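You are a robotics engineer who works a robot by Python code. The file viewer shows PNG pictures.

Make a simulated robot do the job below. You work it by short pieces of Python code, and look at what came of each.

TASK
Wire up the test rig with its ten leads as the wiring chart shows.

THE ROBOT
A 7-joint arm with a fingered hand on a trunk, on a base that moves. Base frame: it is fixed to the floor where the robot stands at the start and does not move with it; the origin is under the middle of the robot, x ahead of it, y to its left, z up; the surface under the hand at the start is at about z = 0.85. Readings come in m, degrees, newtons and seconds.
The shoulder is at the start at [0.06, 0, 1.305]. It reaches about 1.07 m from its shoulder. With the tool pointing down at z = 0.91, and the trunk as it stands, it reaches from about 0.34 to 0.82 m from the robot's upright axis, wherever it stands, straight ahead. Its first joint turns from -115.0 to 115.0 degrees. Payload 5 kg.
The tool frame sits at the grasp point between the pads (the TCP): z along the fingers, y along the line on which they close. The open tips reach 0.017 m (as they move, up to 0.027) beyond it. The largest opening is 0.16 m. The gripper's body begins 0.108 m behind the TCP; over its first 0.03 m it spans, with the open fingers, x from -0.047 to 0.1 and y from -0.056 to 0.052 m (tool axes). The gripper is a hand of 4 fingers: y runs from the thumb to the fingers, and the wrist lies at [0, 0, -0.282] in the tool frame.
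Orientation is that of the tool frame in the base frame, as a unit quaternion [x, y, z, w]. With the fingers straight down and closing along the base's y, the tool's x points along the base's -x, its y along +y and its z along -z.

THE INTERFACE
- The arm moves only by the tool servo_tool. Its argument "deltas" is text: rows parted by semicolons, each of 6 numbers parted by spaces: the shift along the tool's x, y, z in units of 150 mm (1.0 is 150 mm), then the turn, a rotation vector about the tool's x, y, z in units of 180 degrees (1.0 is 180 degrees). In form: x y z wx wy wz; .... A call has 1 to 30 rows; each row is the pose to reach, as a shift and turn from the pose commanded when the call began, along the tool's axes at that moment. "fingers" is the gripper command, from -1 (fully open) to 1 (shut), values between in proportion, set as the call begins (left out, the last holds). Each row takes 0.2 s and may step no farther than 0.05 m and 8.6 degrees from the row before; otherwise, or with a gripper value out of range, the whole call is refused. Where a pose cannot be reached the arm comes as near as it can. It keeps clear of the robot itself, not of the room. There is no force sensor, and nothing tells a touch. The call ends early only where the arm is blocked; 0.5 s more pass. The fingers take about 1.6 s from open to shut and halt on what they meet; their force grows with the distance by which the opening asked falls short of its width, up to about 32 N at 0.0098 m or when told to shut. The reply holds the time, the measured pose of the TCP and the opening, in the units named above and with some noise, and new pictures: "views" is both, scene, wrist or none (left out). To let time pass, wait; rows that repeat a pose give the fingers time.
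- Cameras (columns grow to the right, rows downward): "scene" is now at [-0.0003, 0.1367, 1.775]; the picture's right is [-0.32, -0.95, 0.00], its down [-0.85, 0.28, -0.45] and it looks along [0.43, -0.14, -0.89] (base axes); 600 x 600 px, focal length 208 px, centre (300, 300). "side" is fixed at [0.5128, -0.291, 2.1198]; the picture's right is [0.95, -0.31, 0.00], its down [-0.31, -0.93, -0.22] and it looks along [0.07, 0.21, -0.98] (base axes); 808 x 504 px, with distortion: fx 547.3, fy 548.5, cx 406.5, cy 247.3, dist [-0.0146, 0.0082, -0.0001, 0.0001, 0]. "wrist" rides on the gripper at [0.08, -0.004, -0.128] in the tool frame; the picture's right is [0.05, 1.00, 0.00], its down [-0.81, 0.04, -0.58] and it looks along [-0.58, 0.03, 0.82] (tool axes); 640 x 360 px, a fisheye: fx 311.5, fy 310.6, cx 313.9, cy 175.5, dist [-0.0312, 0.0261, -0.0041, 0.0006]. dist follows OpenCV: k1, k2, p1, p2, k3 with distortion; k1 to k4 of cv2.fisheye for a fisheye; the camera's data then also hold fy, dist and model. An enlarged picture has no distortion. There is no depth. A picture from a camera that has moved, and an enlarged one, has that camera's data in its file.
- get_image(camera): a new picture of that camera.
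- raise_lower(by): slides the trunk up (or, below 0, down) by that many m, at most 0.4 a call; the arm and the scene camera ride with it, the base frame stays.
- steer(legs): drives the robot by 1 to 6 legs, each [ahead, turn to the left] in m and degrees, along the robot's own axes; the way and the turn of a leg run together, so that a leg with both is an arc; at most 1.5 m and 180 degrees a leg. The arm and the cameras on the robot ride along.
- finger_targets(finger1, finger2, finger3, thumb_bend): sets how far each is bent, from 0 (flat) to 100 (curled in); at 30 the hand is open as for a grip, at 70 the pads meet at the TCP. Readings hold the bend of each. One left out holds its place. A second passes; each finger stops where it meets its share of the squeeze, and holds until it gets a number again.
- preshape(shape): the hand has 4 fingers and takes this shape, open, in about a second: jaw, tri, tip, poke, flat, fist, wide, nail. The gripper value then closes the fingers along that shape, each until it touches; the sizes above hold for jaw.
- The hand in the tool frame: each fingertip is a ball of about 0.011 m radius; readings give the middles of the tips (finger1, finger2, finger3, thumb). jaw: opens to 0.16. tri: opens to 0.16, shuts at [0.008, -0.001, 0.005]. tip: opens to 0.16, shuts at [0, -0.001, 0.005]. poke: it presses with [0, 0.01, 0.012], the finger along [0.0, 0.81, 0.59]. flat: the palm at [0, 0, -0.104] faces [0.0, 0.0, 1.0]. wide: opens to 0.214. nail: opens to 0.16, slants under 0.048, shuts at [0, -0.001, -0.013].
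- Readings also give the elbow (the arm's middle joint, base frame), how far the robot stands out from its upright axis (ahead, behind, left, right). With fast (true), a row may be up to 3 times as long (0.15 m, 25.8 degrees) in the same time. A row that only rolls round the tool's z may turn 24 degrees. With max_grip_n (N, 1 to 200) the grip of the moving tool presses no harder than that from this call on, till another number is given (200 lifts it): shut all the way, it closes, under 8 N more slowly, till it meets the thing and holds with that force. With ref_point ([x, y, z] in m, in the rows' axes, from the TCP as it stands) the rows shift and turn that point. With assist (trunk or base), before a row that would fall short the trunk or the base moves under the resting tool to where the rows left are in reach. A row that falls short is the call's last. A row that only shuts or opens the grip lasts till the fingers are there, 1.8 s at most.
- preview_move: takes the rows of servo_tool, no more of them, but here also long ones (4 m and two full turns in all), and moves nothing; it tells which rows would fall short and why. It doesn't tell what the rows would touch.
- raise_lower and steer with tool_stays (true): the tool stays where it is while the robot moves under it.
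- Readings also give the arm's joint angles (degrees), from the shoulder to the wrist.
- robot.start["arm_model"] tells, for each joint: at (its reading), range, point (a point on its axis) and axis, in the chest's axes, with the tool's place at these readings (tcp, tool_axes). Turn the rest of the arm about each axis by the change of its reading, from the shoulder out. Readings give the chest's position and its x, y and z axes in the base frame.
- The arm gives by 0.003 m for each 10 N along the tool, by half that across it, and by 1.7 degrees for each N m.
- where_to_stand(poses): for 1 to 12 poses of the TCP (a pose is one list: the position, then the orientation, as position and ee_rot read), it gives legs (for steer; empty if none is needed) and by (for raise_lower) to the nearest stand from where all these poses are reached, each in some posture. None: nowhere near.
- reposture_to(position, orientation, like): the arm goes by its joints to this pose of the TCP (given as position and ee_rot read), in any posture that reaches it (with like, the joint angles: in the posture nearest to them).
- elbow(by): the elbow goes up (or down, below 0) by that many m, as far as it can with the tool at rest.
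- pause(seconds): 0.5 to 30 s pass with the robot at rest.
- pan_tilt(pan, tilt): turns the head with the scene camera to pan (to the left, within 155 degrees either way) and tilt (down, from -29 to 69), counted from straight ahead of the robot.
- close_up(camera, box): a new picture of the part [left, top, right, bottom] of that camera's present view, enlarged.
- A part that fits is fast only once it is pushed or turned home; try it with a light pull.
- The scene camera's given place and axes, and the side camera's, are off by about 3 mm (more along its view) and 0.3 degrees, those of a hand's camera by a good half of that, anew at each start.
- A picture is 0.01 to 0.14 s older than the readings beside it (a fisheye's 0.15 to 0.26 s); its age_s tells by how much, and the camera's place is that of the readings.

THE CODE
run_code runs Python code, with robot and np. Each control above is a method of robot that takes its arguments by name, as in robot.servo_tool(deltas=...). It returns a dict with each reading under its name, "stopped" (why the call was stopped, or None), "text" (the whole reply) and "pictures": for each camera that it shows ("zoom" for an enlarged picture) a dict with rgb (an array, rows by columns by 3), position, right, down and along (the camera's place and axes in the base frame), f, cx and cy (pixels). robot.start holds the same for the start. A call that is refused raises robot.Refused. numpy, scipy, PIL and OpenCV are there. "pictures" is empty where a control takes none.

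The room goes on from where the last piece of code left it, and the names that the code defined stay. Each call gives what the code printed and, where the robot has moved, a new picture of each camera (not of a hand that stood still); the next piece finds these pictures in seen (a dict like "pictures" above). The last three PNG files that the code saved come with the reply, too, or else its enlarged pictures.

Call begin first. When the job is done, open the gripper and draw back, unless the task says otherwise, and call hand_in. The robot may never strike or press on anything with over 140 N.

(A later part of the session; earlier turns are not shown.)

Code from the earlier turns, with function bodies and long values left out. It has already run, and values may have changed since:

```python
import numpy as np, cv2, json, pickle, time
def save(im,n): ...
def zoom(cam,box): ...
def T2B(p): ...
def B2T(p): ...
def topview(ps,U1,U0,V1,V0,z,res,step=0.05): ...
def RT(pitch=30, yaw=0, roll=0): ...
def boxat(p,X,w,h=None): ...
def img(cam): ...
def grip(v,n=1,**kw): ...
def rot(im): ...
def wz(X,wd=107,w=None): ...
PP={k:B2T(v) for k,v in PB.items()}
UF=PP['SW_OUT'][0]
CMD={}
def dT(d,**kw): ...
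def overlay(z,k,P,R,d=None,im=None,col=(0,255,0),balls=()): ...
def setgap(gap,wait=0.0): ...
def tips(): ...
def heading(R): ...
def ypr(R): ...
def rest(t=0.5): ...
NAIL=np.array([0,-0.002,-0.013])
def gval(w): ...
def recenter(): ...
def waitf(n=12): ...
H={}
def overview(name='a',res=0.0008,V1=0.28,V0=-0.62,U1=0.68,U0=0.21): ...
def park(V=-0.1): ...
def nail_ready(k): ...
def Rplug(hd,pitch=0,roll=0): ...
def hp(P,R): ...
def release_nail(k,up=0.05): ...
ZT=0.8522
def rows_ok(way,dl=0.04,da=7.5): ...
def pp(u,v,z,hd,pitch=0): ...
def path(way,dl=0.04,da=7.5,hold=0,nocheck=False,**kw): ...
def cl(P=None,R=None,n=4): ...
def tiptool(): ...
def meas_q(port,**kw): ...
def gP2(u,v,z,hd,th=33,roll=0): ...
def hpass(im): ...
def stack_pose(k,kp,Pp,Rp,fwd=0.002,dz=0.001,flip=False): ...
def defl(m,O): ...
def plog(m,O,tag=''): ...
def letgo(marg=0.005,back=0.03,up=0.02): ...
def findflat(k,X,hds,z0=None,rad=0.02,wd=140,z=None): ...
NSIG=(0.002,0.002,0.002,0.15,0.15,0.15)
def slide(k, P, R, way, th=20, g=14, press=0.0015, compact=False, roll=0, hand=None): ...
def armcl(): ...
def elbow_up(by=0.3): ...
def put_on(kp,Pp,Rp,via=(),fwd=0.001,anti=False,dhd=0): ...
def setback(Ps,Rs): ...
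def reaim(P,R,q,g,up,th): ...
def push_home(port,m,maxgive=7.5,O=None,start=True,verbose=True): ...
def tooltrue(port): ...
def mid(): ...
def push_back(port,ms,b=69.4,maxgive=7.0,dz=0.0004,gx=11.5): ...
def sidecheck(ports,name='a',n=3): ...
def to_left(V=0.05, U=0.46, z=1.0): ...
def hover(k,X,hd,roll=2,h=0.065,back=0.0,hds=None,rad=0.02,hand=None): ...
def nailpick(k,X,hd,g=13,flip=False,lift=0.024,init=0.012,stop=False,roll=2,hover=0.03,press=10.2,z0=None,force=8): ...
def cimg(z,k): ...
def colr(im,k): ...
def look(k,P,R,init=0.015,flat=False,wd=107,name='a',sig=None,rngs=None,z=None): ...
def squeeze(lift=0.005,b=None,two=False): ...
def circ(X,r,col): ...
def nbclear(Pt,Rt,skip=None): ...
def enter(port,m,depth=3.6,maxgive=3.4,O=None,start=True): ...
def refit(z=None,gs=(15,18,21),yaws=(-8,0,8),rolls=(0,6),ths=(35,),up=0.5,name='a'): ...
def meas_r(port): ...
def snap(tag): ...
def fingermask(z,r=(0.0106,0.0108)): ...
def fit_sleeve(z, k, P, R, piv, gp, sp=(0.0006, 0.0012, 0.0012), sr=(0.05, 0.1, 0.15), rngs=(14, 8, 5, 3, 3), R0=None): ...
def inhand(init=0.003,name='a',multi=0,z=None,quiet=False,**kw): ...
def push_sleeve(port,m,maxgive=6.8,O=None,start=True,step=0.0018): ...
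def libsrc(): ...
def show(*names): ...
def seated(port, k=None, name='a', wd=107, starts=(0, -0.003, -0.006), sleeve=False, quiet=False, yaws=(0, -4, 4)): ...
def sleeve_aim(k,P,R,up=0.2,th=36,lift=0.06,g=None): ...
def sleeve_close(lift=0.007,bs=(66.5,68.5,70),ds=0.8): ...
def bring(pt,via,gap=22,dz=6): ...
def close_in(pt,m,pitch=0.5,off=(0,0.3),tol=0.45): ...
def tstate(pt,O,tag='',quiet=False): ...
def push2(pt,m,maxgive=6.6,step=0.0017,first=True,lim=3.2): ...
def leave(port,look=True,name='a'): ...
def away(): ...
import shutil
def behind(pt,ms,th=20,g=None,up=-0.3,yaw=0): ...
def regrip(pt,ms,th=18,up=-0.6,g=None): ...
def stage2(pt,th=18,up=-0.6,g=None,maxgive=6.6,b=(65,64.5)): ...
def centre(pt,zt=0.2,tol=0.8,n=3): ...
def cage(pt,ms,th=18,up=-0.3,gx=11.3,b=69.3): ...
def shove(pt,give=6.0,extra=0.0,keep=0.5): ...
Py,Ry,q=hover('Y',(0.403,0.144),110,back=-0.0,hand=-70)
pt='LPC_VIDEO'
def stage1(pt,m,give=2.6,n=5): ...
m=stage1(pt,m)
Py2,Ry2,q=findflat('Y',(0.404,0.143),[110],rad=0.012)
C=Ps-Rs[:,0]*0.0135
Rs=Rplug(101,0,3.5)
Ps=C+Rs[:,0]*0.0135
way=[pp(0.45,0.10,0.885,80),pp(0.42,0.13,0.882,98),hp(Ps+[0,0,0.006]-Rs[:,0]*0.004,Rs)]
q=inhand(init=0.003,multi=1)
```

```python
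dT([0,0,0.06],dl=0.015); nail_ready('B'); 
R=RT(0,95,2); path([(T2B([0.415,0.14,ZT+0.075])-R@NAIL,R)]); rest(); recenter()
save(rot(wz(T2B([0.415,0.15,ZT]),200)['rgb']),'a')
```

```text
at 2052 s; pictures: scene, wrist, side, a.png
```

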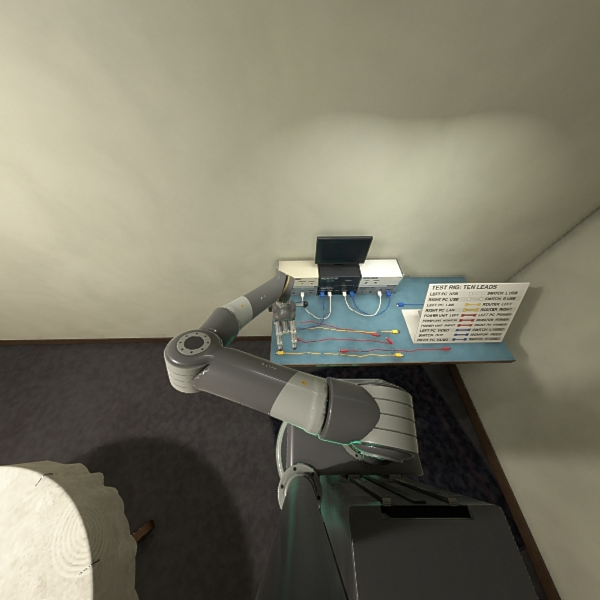

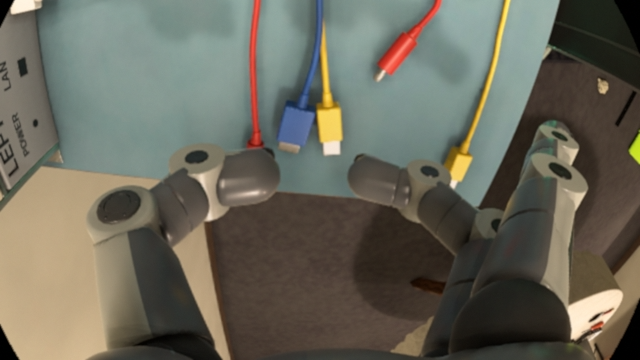

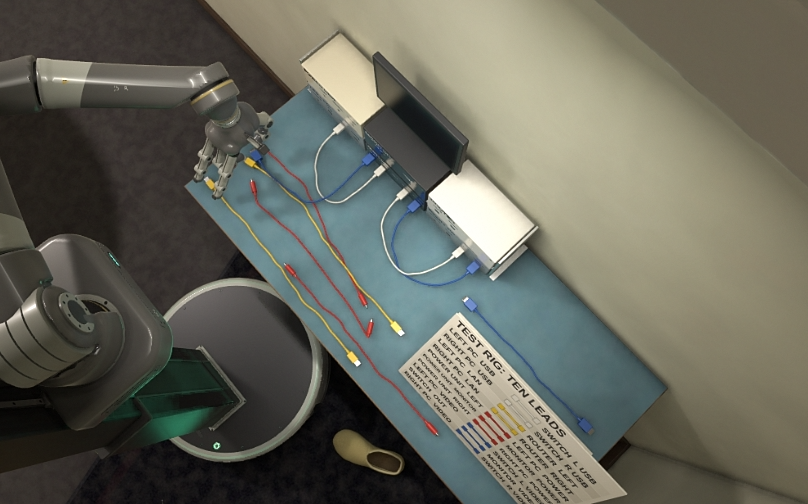

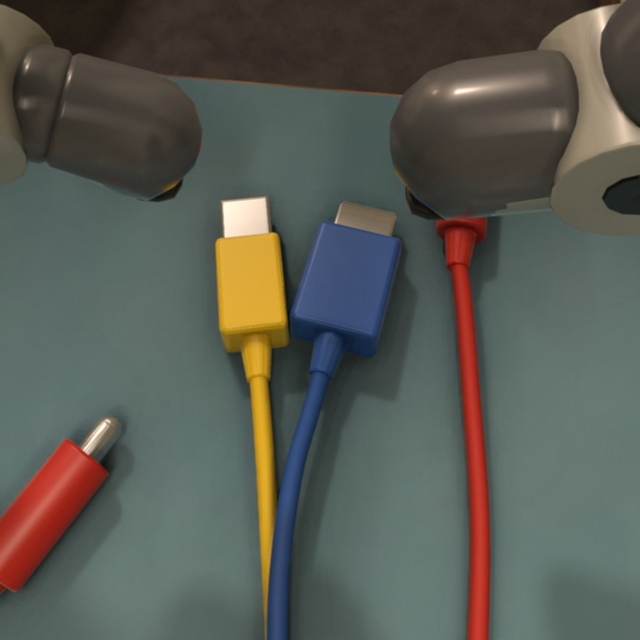

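```python
Pb,Rb,q=findflat('B',(0.418,0.145),[86],rad=0.012); Py,Ry,q=findflat('Y',(0.399,0.144),[100],rad=0.012)
print((Ry.T@(Pb-Py)*1000).round(1))
grip(gval(0.018),n=3); waitf()
X=B2T(Py); ok=nailpick('Y',X[:2],heading(Ry),g=-10,press=14.3,lift=0.005,init=0.004)
```

```text
found B [0.4241 0.1622 0.8576] [81.6  2.   2.5] inl 0.84
found Y [0.398  0.156  0.8587] [103.8   4.    0. ] inl 0.88
[ -0.2 -26.9  -1. ]
found Y [0.3983 0.1567 0.8578] [103.4   1.1   0.3] inl 0.82
[11.6 -0.2  9.1] h 15.5 inl 0.94
   in hand [10.1  1.1 -6.8] [0.5 0.1 0.6] inl 0.98 sc 224 T [0.3974 0.1563 0.8593] [103.1   0.1   1.5]
gap 28.6 [0.0, 74.0, 3.0, 60.0]
at 2064 s; pictures: scene, wrist, side, a.png
```

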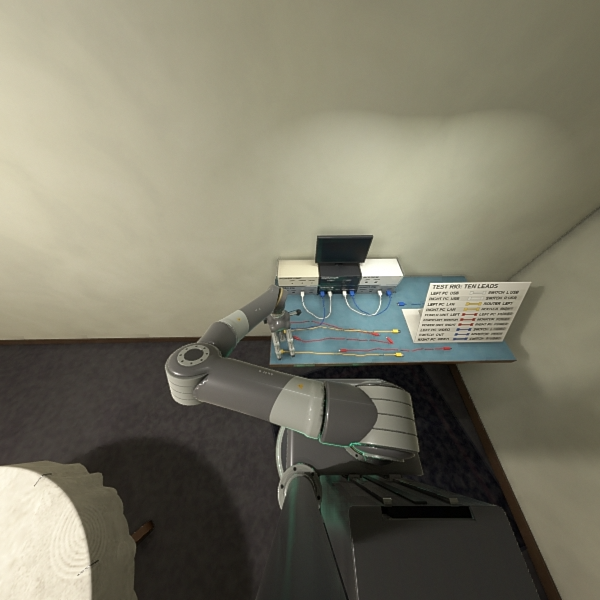

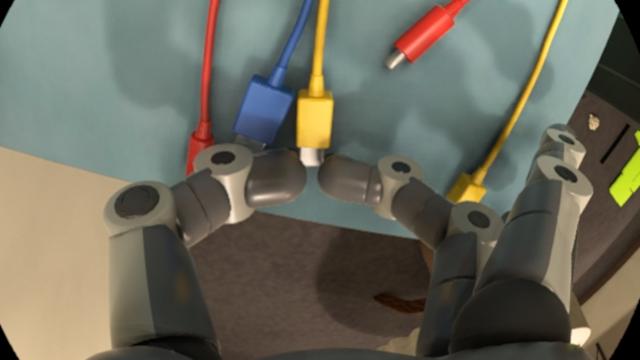

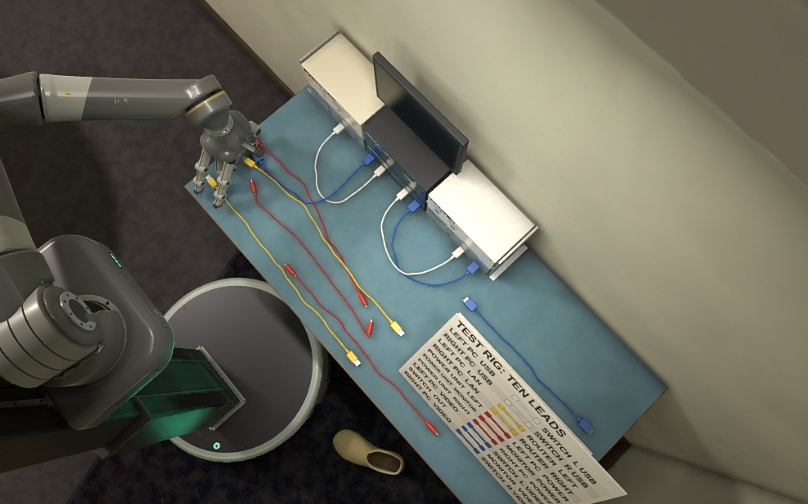

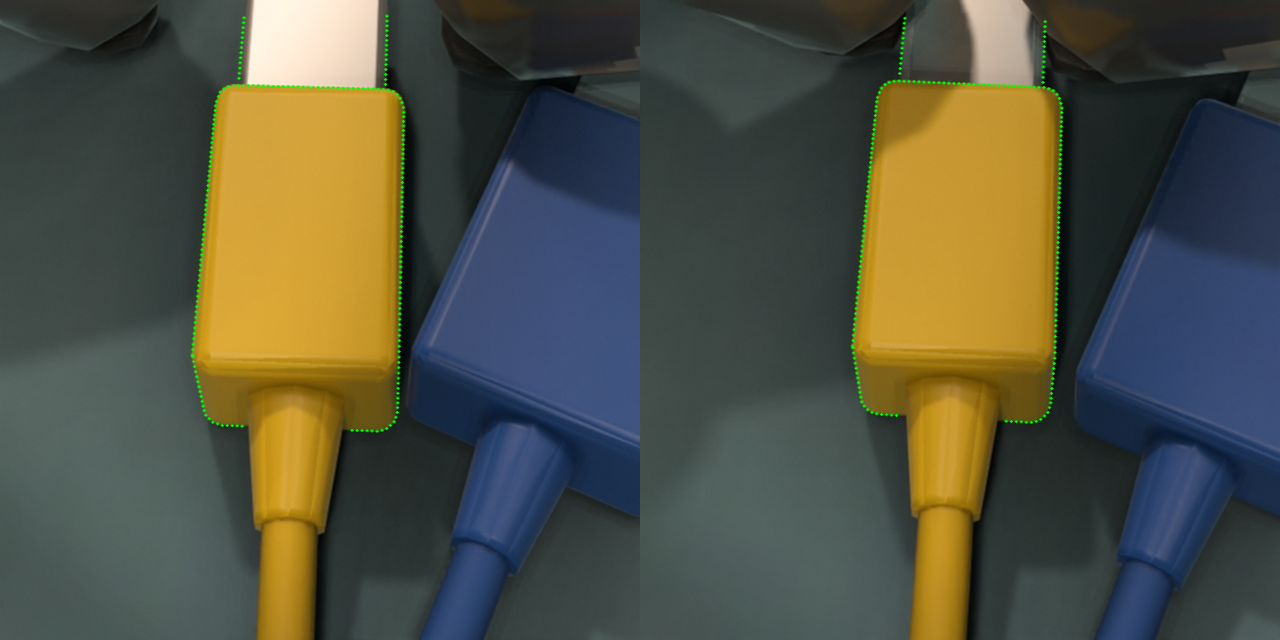

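```python
path([pp(0.385,0.170,ZT+0.0085,104),pp(0.374,0.182,ZT+0.0075,106)],dl=0.008,hold=1); rest(); q=inhand(init=0.003,sig=NSIG)
release_nail('Y',0.05); nail_ready('B')
Py,Ry,q=hover('Y',(0.377,0.170),106,back=-0.01); im1=q['im']
ok=nailpick('B',(0.424,0.162),82,g=13,press=14.5,init=0.01); print(ok); save(im1,'b')
```

```text
in hand [10.4  1.2 -6.7] [0.8 0.4 0.7] inl 0.99 sc 221 T [0.3723 0.1792 0.8591] [105.7   0.4  -0.2]
found Y [0.3731 0.1813 0.8575] [105.5   3.4  -0. ] inl 0.86
found B [0.4255 0.1605 0.8578] [81.6  0.4 -0.3] inl 0.98
[-14.   -0.2   9.5] h 14.9 inl 0.92
   in hand [-13.6   0.4  -6.1] [ 0.2  0.5 -0.8] inl 0.84 sc 170 T [0.4245 0.1601 0.8781] [81.3  0.1  2.9]
gap 35.4 [13.0, 72.0, 14.0, 58.0]
True
at 2089 s; pictures: scene, wrist, side, a.png, b.png
```

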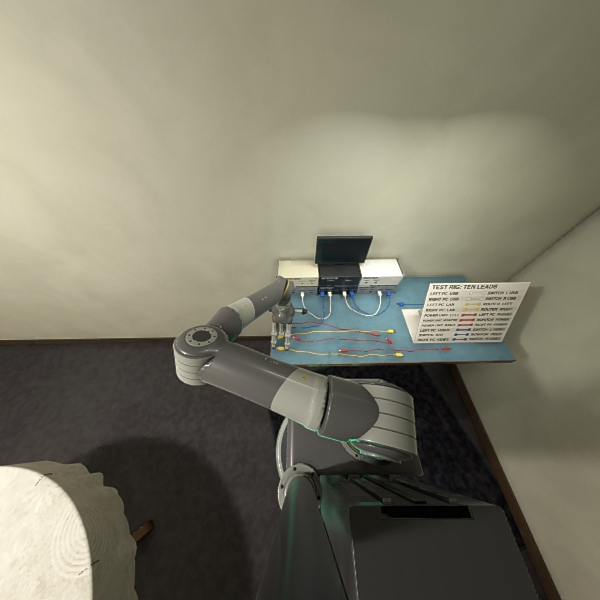

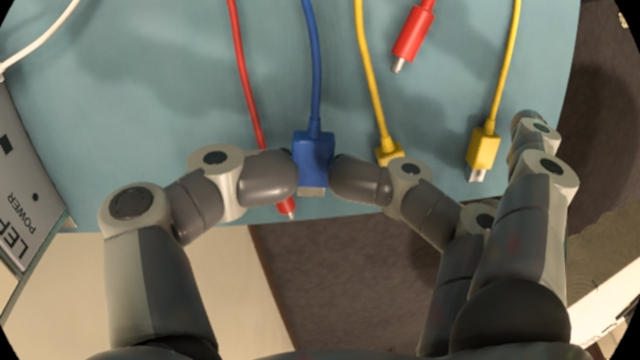

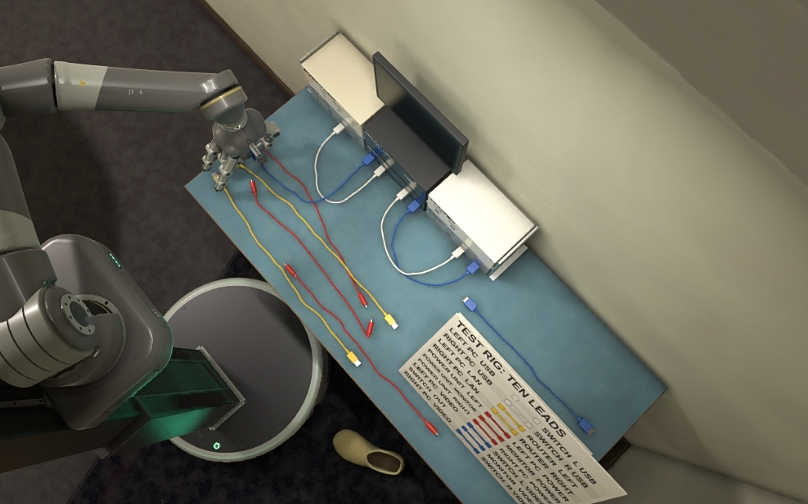

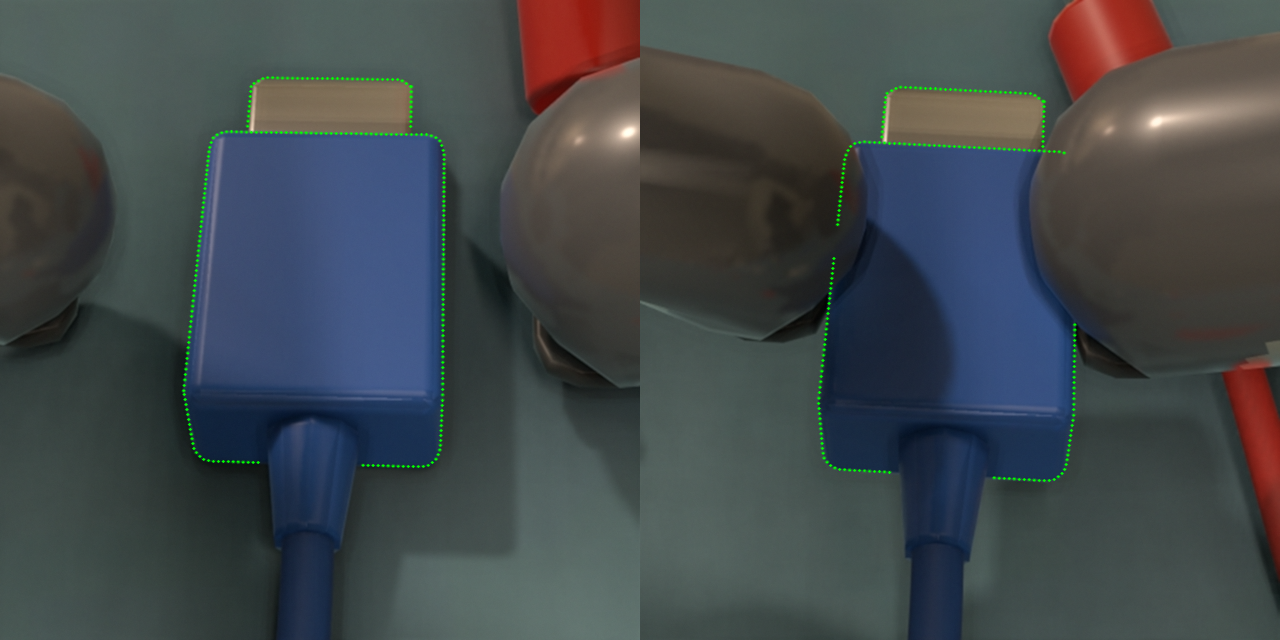

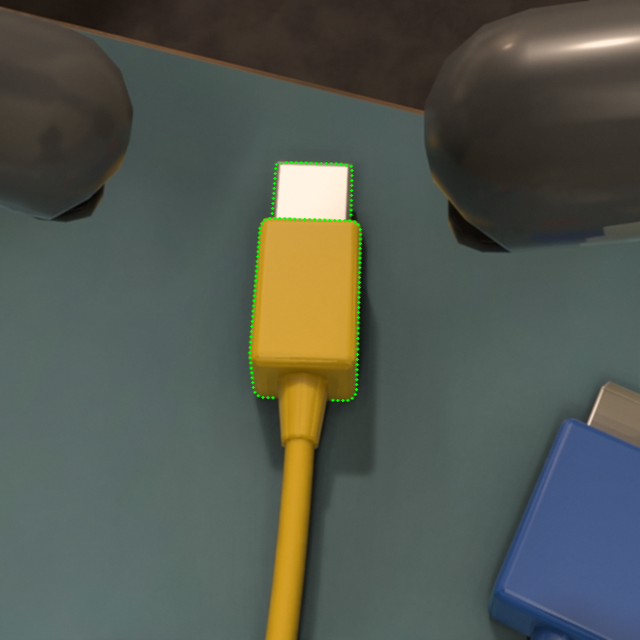

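```python
P,R=put_on('Y',Py,Ry,via=[pp(0.395,0.17,0.882,98)],fwd=0.0)
shutil.copy('a.png','b.png')
d=Ry.T@(P-Py)*1000; print(d.round(1))
if abs(ypr(R)[2])<6 and B2T(P)[2]>0.867 and d[0]<6: sleeve_aim('B',P,R,th=21,up=-0.3); print(armcl())
```

```text
in hand [-13.6   0.4  -6.1] [ 0.1  0.7 -0.9] inl 0.80 sc 174 T [0.3738 0.1833 0.8718] [105.5   0.1   0.2]
plug B T [0.3738 0.1836 0.8708] ypr [105.3   0.1  -0.3] inl 0.92 n 288
moved [ 0.6 -1.3 -0.7] -0.2
[ 1.3 -1.3 13.4]
hand [0.0, 62.0, 100.0, 61.0] (array([0.0004, 0.0279, 0.0069]), array([-0.0006, -0.0292,  0.0049]))
plug B T [0.3732 0.183  0.8705] ypr [105.1  -1.3  -0.4] inl 0.78 n 221
plug B T [0.3739 0.1819 0.872 ] ypr [105.1  -0.8  -0.3] inl 0.75 n 203
plug B T [0.3737 0.1826 0.8707] ypr [105.3  -0.8  -0.1] inl 0.81 n 214
(array([-36.7944,   1.1492,  -0.2929]), array([-0.3, 20.9, -0.2])) [(4.8, 'f2', 'table'), (6.3, 'th', 'table'), (15.0, 'f1', 'table')]
plug B T [0.3731 0.1816 0.8707] ypr [105.3  -1.   -0.1] inl 0.81 n 213
(array([-35.908 ,  -0.3429,  -0.3925]), array([-0.4, 20.7, -0.3])) [-0.4973  0.1067 -0.3925]
('elbow', [0.17, 0.26, 1.36], 'chart', 462, 'mon', 223)
at 2112 s; pictures: scene, wrist, side, b.png, a.png
```

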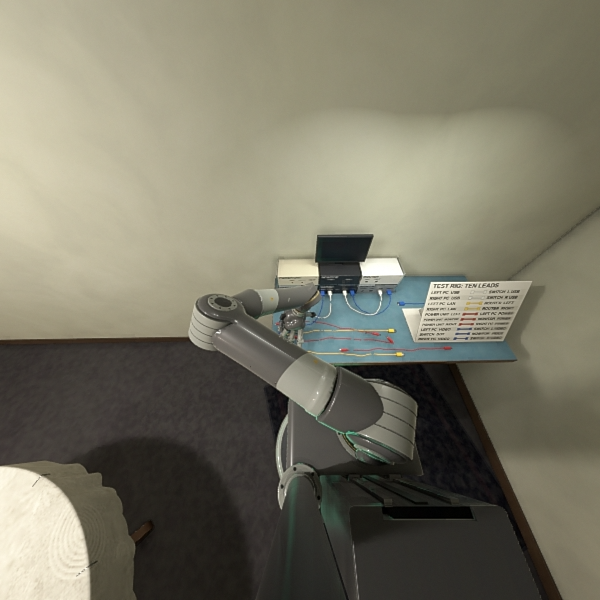

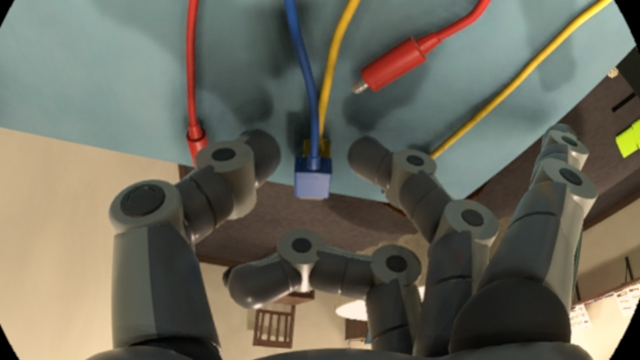

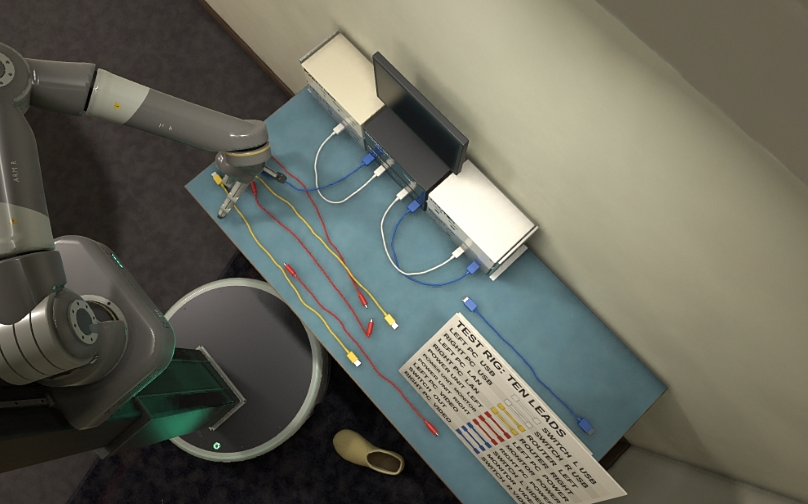

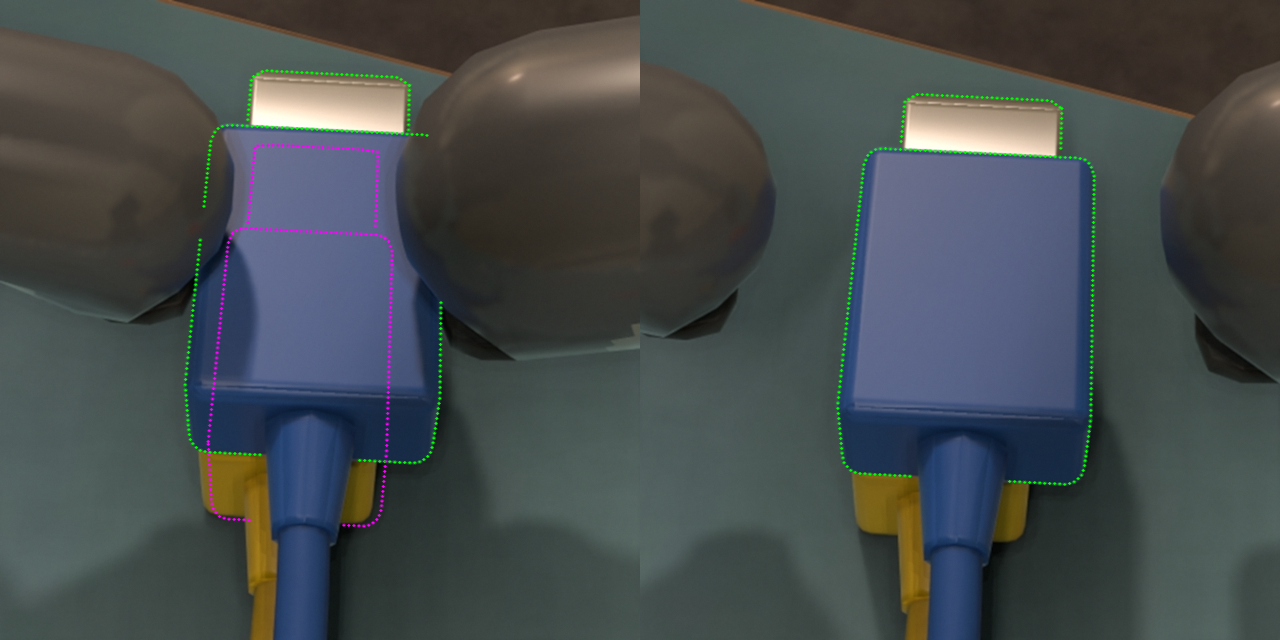

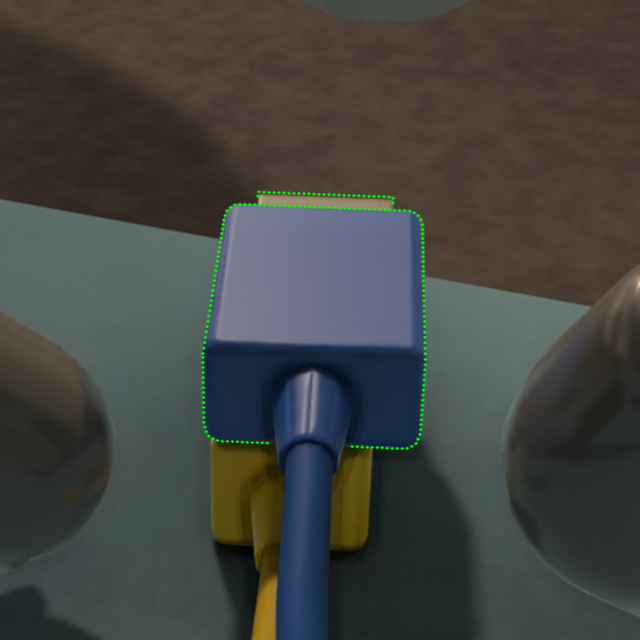

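```python
q=sleeve_close(ds=1.5); shutil.copy('a.png','b.png')
if q['inl']>0.7 and abs(ypr(H['R'])[1])<8:
    pt='LPC_VIDEO'
    m=bring(pt,[pp(0.385,0.172,0.90,100),pp(0.47,0.10,0.912,38),pp(0.55,0.02,0.905,4)]); im1=m['im']
    m=close_in(pt,m); print(m['tip'].round(1),m['rel'].round(1),cl(n=3)); save(np.hstack([im1,m['im']]),'a')
```

```text
d 25.1 25.1 [ 0.2 12.   6.4] [ -0.8 -13.    4.1]
   in hand [-38.1  -0.5  -0.8] [-1.7 22.  -0.7] inl 0.99 sc 202 n 191 T [0.3718 0.1853 0.8781] [106.6   0.2   0.4]
('elbow', [0.23, 0.21, 1.4], 'chart', 429, 'mon', 174)
LPC_VIDEO tip [-21.    0.4   4.8] sh [-30.    0.4   5.1] ypr [-0.1  1.8  1.5] | hand [-37.7  -0.6  -1.2] [-1.2 23.7 -2.2] inl 0.98 n 20 e 2.9
LPC_VIDEO tip [-8.8  0.3  0.8] sh [-17.8   0.3   0.8] ypr [-0.1  0.1 -0.2] | hand [-37.7  -0.6  -1.1] [-1.1 23.8 -2.1] inl 0.99 n 20 e 3.8
lineup 2 [[-4.7, 0.4, 0.4], [-1.8, 0.2, -0.4]] [-0.1  0.6  0.3]
[(np.float64(17.5), 'f2', 'LPC_USB'), (np.float64(29.5), 'th', 'SW_LVIDEO'), (np.float64(43.1), 'f3', 'LPC_USB')]
[-1.8  0.2 -0.1] [-37.6  -0.6  -1.2  -1.2  23.8  -2. ] [(9.9, 'f2', 'table'), (12.1, 'th', 'table'), (15.5, 'f1', 'table')]
at 2127 s; pictures: scene, wrist, side, b.png, a.png
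```

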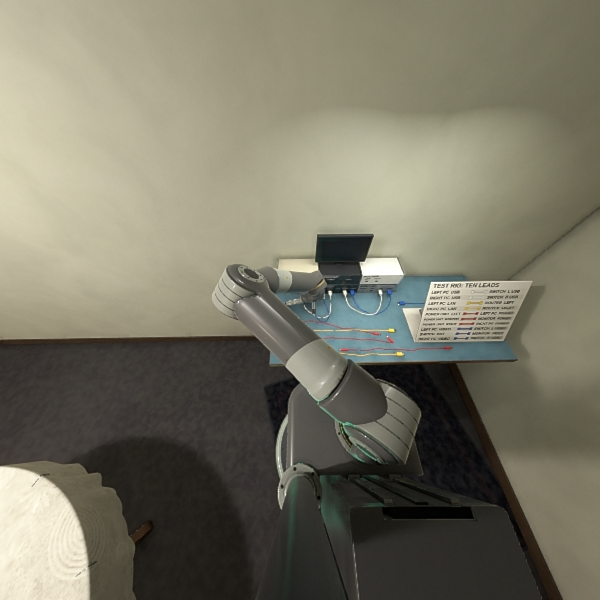

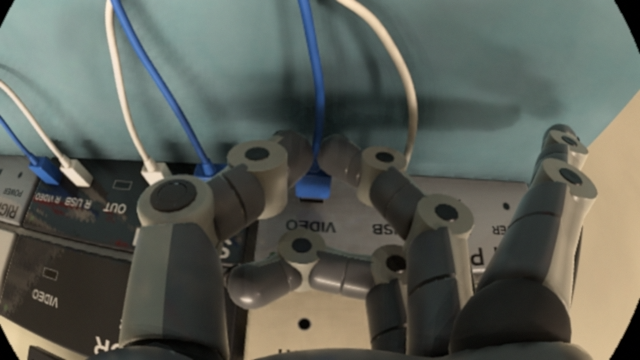

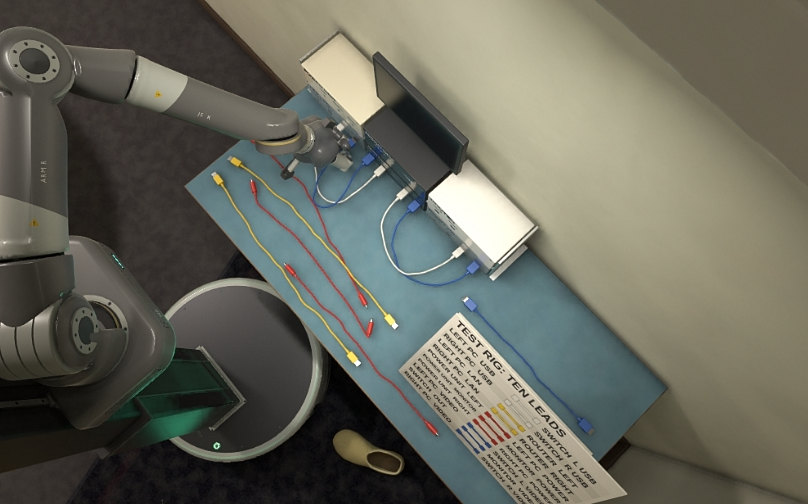

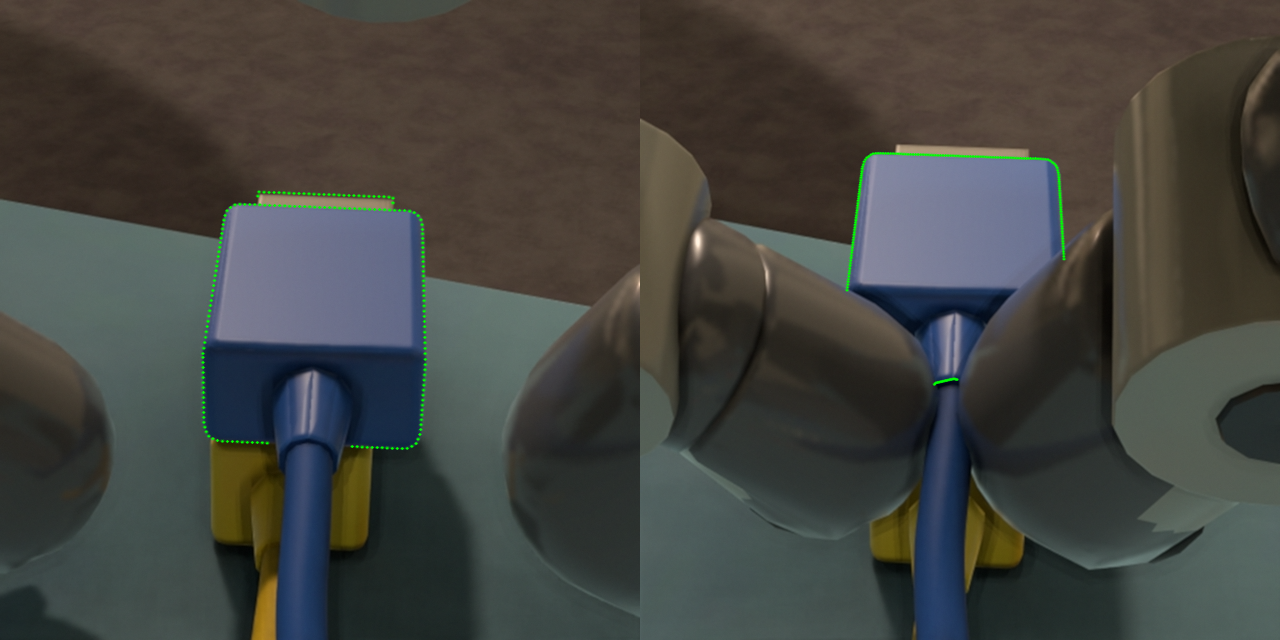

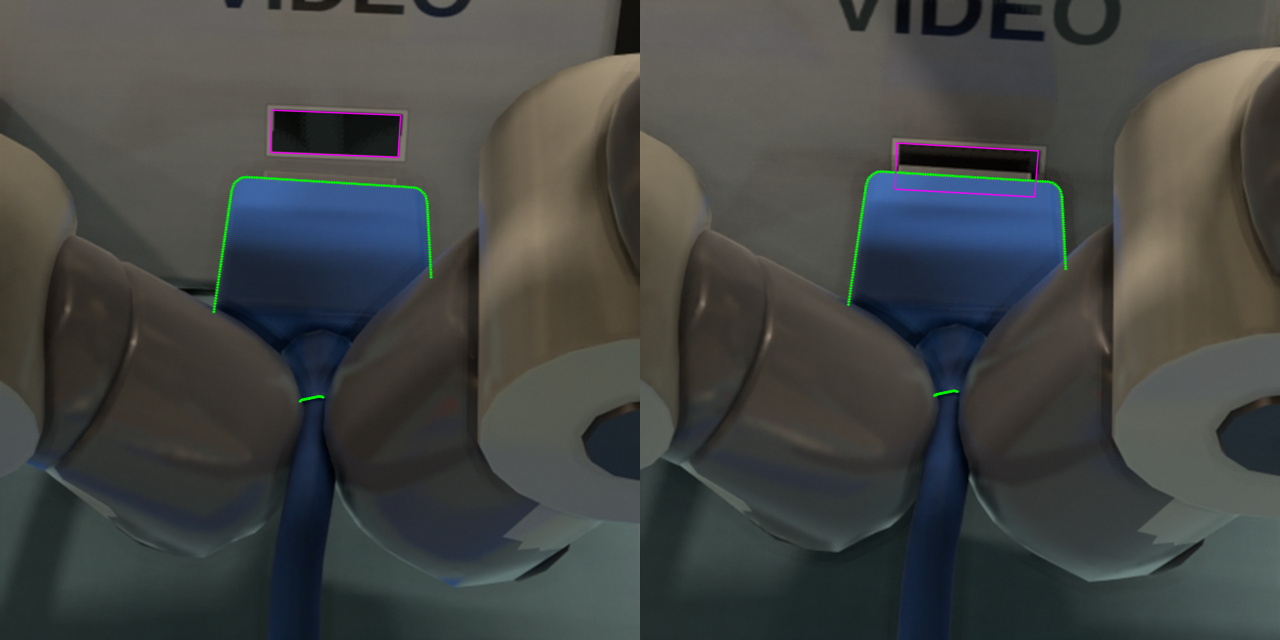

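```python
open('lib61.py','w').write('''
def enter2(pt,m,to=3.3):
    H['O']=m['O']+B2T(CMD['R']@tiptool()-m['Rt']@tiptool()); p,md,gv,z=tstate(pt,H['O'],'start'); H['x0']=p[0]-m['tip'][0]
    dT([(to-m['tip'][0]+gv[0])/1000,0,0],dl=0.003,hold=1,nocheck=True); rest(); p,md,gv,z=tstate(pt,H['O'],'entered'); dep=p[0]-H['x0']; print('depth %.1f'%dep)
    H['im1']=rot(z['rgb']); return dep,md,gv
def insert(pt,m,give=6.0,need=1.0):
    dep,md,gv=enter2(pt,m)
    if dep<need or abs(md[1])>2: save(H['im1'],'a'); return False
    p,md,gv=shove(pt,give=give); return True
''')
exec(open('lib61.py').read())
ok=insert(pt,m)
```

```text
start pinch [-48.5  -0.2  -0.8] mid [-48.1   0.2  -0.9] give [ 0.   0.2 -0.2] tips [12.   6.4] [-13.    4.1]
entered pinch [-45.1  -0.4  -1.1] mid [-44.7   0.1  -1.3] give [-1.7  0.  -0.6] tips [12.   6.4] [-13.    4.1]
depth 1.6
before pinch [-45.1  -0.4  -1.1] mid [-44.7   0.1  -1.3] give [-1.7  0.  -0.6] tips [12.   6.4] [-13.    4.1]
after 13.1 pinch [-38.1  -0.8  -0.9] mid [-37.4  -0.5  -1. ] give [-1.4 -0.4 -0.4] tips [11.7  6.5] [-13.    4.1]
at 2130 s; pictures: scene, wrist, side, a.png
```

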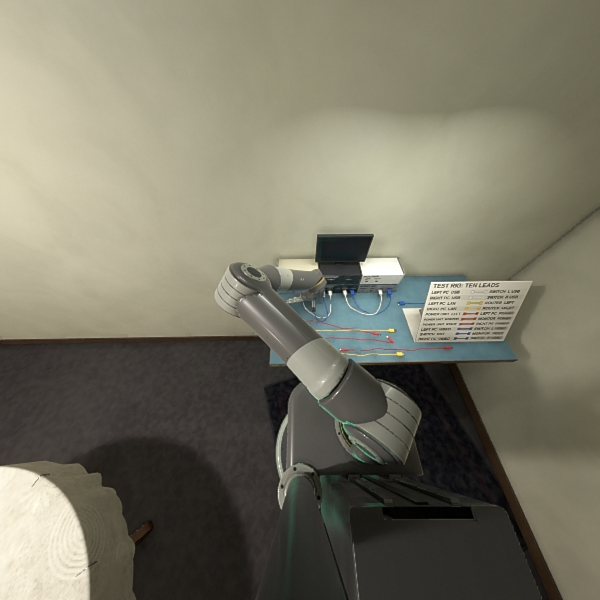

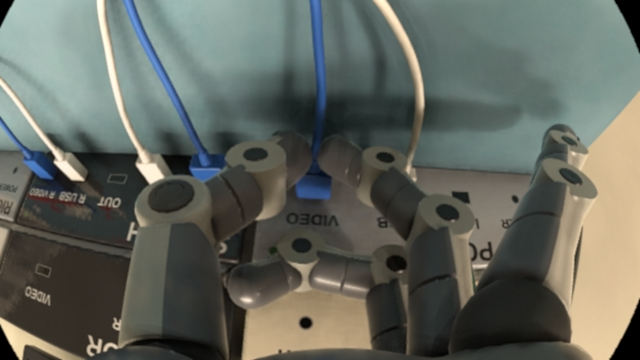

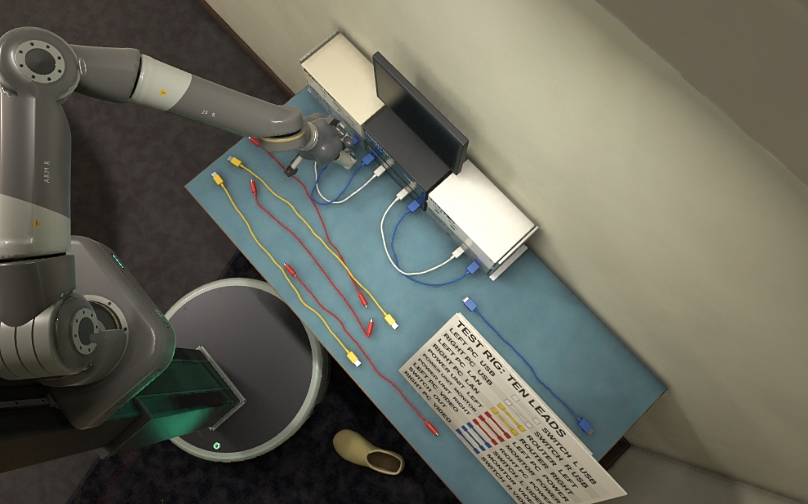

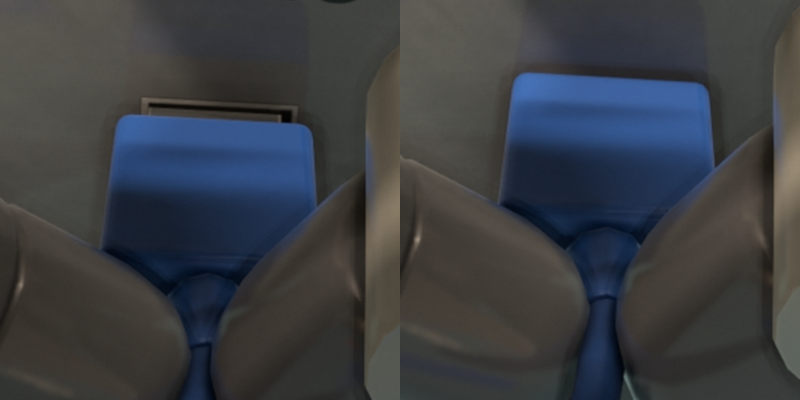

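```python
ms=leave(pt,name=None); dT([-0.008,0,0.025],dl=0.02)
pt='SW_LUSB'; X=PP[pt]; setgap(0.018,0.5)
path([gP2(UF-0.045,X[1],X[2]+0.04,0,22),gP2(UF-0.04,X[1],X[2]+0.018,0,22)],dl=0.02); rest()
ms=seated(pt,starts=(0,-0.002)); ms,z=cage(pt,ms,th=22,gx=10.3,b=69.8); p,md,gv=shove(pt,give=4.5)
ms=leave(pt,name=None); away(); park(); rest(); overview('b'); sidecheck(['LPC_USB','LPC_VIDEO','SW_LVIDEO','SW_LUSB'],'c')
```

```text
LPC_VIDEO shoulder [-0.5  0.1  0.6] [-0.1 -0.6  0.5] hand [-39.9  -0.4  15.9  -1.7  23.3  -2.3] inl 0.83
SW_LUSB shoulder [-1.3 -0.   0.7] [ 1.  -1.8 -0.7] hand [-39.3   0.7  19.6  -0.8  20.    0.5] inl 0.77
SW_LUSB shoulder [-1.4  0.   0.8] [ 1.  -2.  -0.8] hand [-35.5   1.2  -0.5  -0.8  19.8   0.6] inl 0.77
SW_LUSB shoulder [-1.4 -0.   0.7] [ 1.  -2.  -0.7] hand [-36.1   0.5  -0.5  -1.4  20.3   1. ] inl 0.77
caged pinch [-37.6  -0.2  -1. ] mid [-37.8  -1.   -1.2] give [-0. -0.  0.] tips [12.6  6.5] [-16.1   3.7]
centred pinch [-36.6   0.6   0.4] mid [-36.8  -0.1   0.2] give [1.  0.  0.3] tips [12.6  6.5] [-16.1   3.7]
before pinch [-36.7   0.6   0.4] mid [-36.9  -0.1   0.3] give [0.9 0.  0.3] tips [12.6  6.5] [-16.1   3.7]
after 7.0 pinch [-35.9  -0.6   1. ] mid [-35.4  -0.3   0.1] give [-0.3 -1.2  0.8] tips [13.1  6.8] [-14.5   5.2]
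SW_LUSB shoulder [-1.3  0.   0.8] [ 0.6 -2.1 -0.7] hand [-37.    0.   17.   -0.9  20.2   1. ] inl 0.77
at 2158 s; pictures: scene, wrist, side, a.png, b.png, c.png
```

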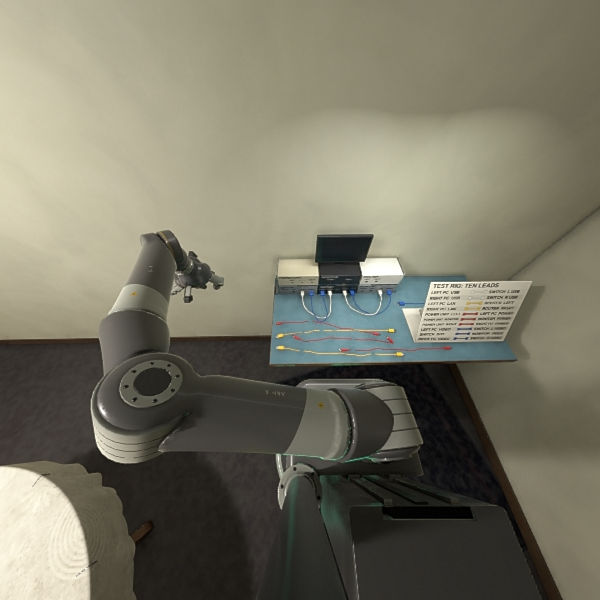

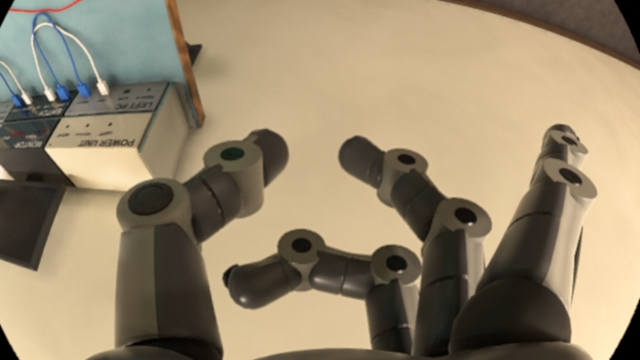

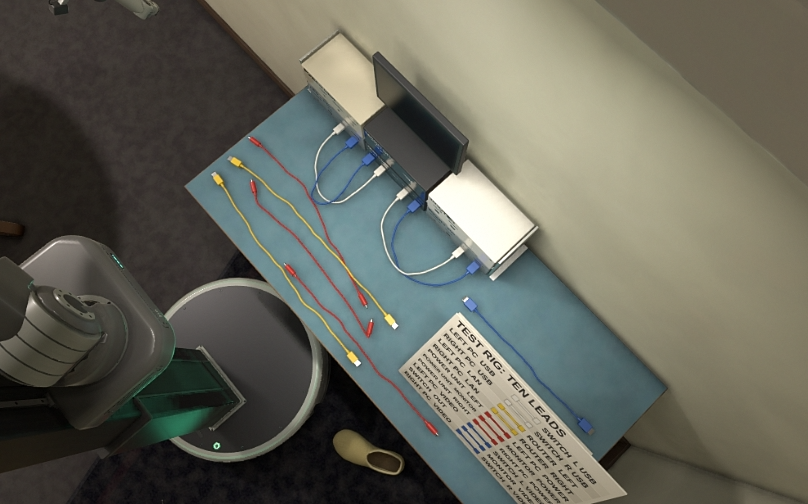

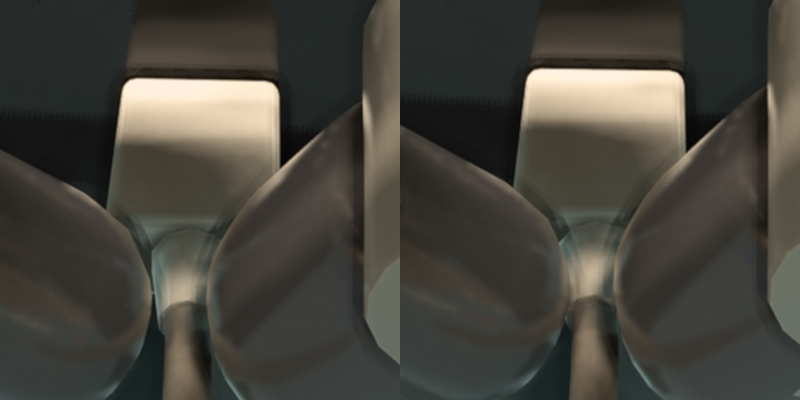

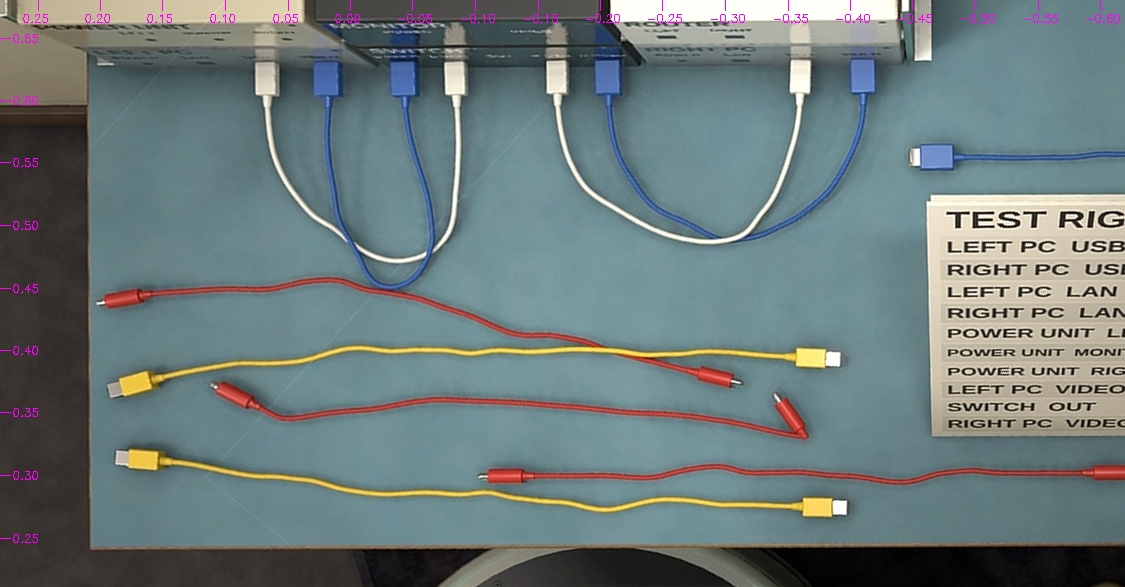

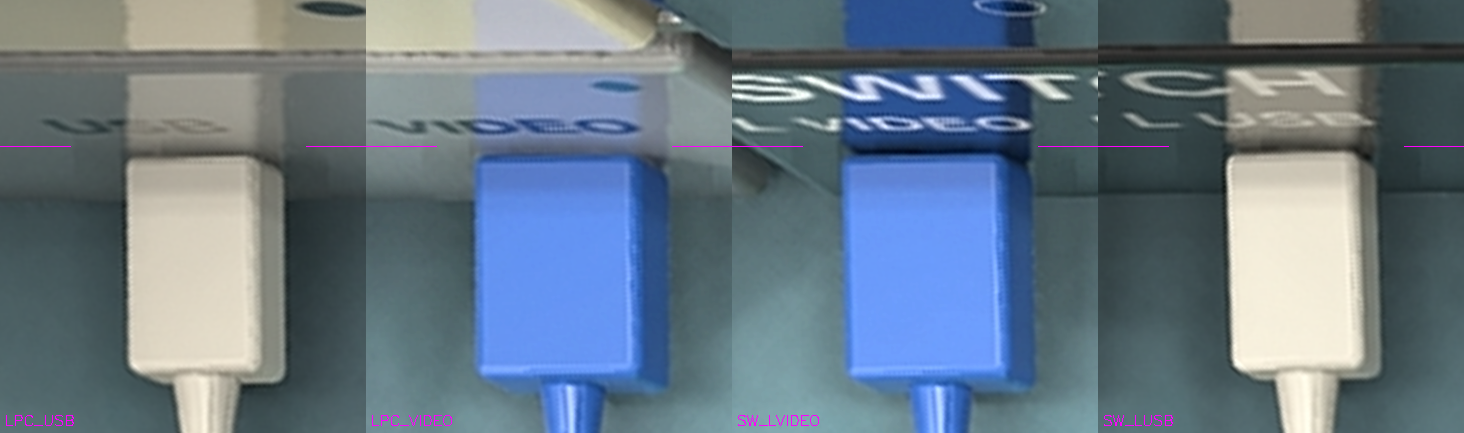

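```python
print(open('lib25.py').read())
s=img('side'); z=zoom('side',boxat(s,T2B([0.56,-0.47,ZT]),150)); z2=zoom('side',boxat(s,T2B([0.56,-0.47,ZT]),330))
save(topview([z2],0.70,0.42,-0.33,-0.62,ZT+0.005,0.0004),'a')
```

```text
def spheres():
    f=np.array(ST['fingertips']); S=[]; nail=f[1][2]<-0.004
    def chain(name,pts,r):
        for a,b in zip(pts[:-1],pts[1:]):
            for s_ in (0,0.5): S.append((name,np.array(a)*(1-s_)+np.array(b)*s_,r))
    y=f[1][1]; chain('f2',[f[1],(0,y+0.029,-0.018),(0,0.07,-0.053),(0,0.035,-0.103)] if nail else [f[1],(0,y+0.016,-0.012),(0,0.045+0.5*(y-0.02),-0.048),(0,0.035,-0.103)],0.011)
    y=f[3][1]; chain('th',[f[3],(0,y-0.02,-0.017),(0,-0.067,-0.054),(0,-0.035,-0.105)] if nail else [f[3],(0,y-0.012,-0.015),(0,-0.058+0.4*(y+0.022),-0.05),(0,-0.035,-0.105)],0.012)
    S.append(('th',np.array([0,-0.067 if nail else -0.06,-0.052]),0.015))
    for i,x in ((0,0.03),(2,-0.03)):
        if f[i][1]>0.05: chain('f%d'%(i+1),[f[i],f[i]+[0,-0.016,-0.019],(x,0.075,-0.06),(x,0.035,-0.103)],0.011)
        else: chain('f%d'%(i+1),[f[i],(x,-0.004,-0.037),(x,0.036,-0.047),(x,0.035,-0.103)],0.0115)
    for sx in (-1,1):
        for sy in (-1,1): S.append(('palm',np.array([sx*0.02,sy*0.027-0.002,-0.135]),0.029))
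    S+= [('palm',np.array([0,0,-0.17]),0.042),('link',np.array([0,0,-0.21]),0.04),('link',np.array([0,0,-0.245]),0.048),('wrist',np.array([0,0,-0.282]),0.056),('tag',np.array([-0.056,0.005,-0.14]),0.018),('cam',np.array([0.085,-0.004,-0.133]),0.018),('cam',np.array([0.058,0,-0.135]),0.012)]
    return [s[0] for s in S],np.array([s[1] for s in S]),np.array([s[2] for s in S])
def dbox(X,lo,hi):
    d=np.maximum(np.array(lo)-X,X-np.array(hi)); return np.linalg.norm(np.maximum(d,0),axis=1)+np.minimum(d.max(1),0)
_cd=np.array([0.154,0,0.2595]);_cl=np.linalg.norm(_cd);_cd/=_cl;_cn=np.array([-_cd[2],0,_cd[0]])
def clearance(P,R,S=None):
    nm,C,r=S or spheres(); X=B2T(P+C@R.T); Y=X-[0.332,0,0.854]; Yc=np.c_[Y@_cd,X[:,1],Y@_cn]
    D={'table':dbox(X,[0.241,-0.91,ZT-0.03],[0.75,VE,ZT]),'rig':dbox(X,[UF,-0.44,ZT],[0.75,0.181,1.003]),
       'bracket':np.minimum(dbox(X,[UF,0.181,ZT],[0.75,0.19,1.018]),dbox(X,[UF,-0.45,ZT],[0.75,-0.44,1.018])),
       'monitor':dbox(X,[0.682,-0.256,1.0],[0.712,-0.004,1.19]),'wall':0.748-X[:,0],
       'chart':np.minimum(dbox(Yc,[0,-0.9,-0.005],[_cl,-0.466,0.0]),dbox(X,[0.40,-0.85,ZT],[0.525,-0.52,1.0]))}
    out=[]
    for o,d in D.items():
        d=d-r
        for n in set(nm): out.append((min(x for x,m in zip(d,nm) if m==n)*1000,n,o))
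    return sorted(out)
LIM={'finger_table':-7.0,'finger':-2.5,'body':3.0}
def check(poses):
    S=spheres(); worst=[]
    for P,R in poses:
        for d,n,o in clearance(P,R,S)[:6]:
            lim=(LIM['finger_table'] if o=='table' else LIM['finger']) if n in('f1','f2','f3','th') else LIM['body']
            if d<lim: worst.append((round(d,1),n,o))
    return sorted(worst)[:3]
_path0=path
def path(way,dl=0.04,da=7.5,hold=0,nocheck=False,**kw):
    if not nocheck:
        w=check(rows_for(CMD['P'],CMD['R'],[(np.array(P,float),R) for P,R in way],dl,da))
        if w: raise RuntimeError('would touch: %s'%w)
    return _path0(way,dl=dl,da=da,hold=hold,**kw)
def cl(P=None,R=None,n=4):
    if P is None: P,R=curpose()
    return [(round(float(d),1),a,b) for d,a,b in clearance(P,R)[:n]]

at 2158 s; pictures: a.png
```

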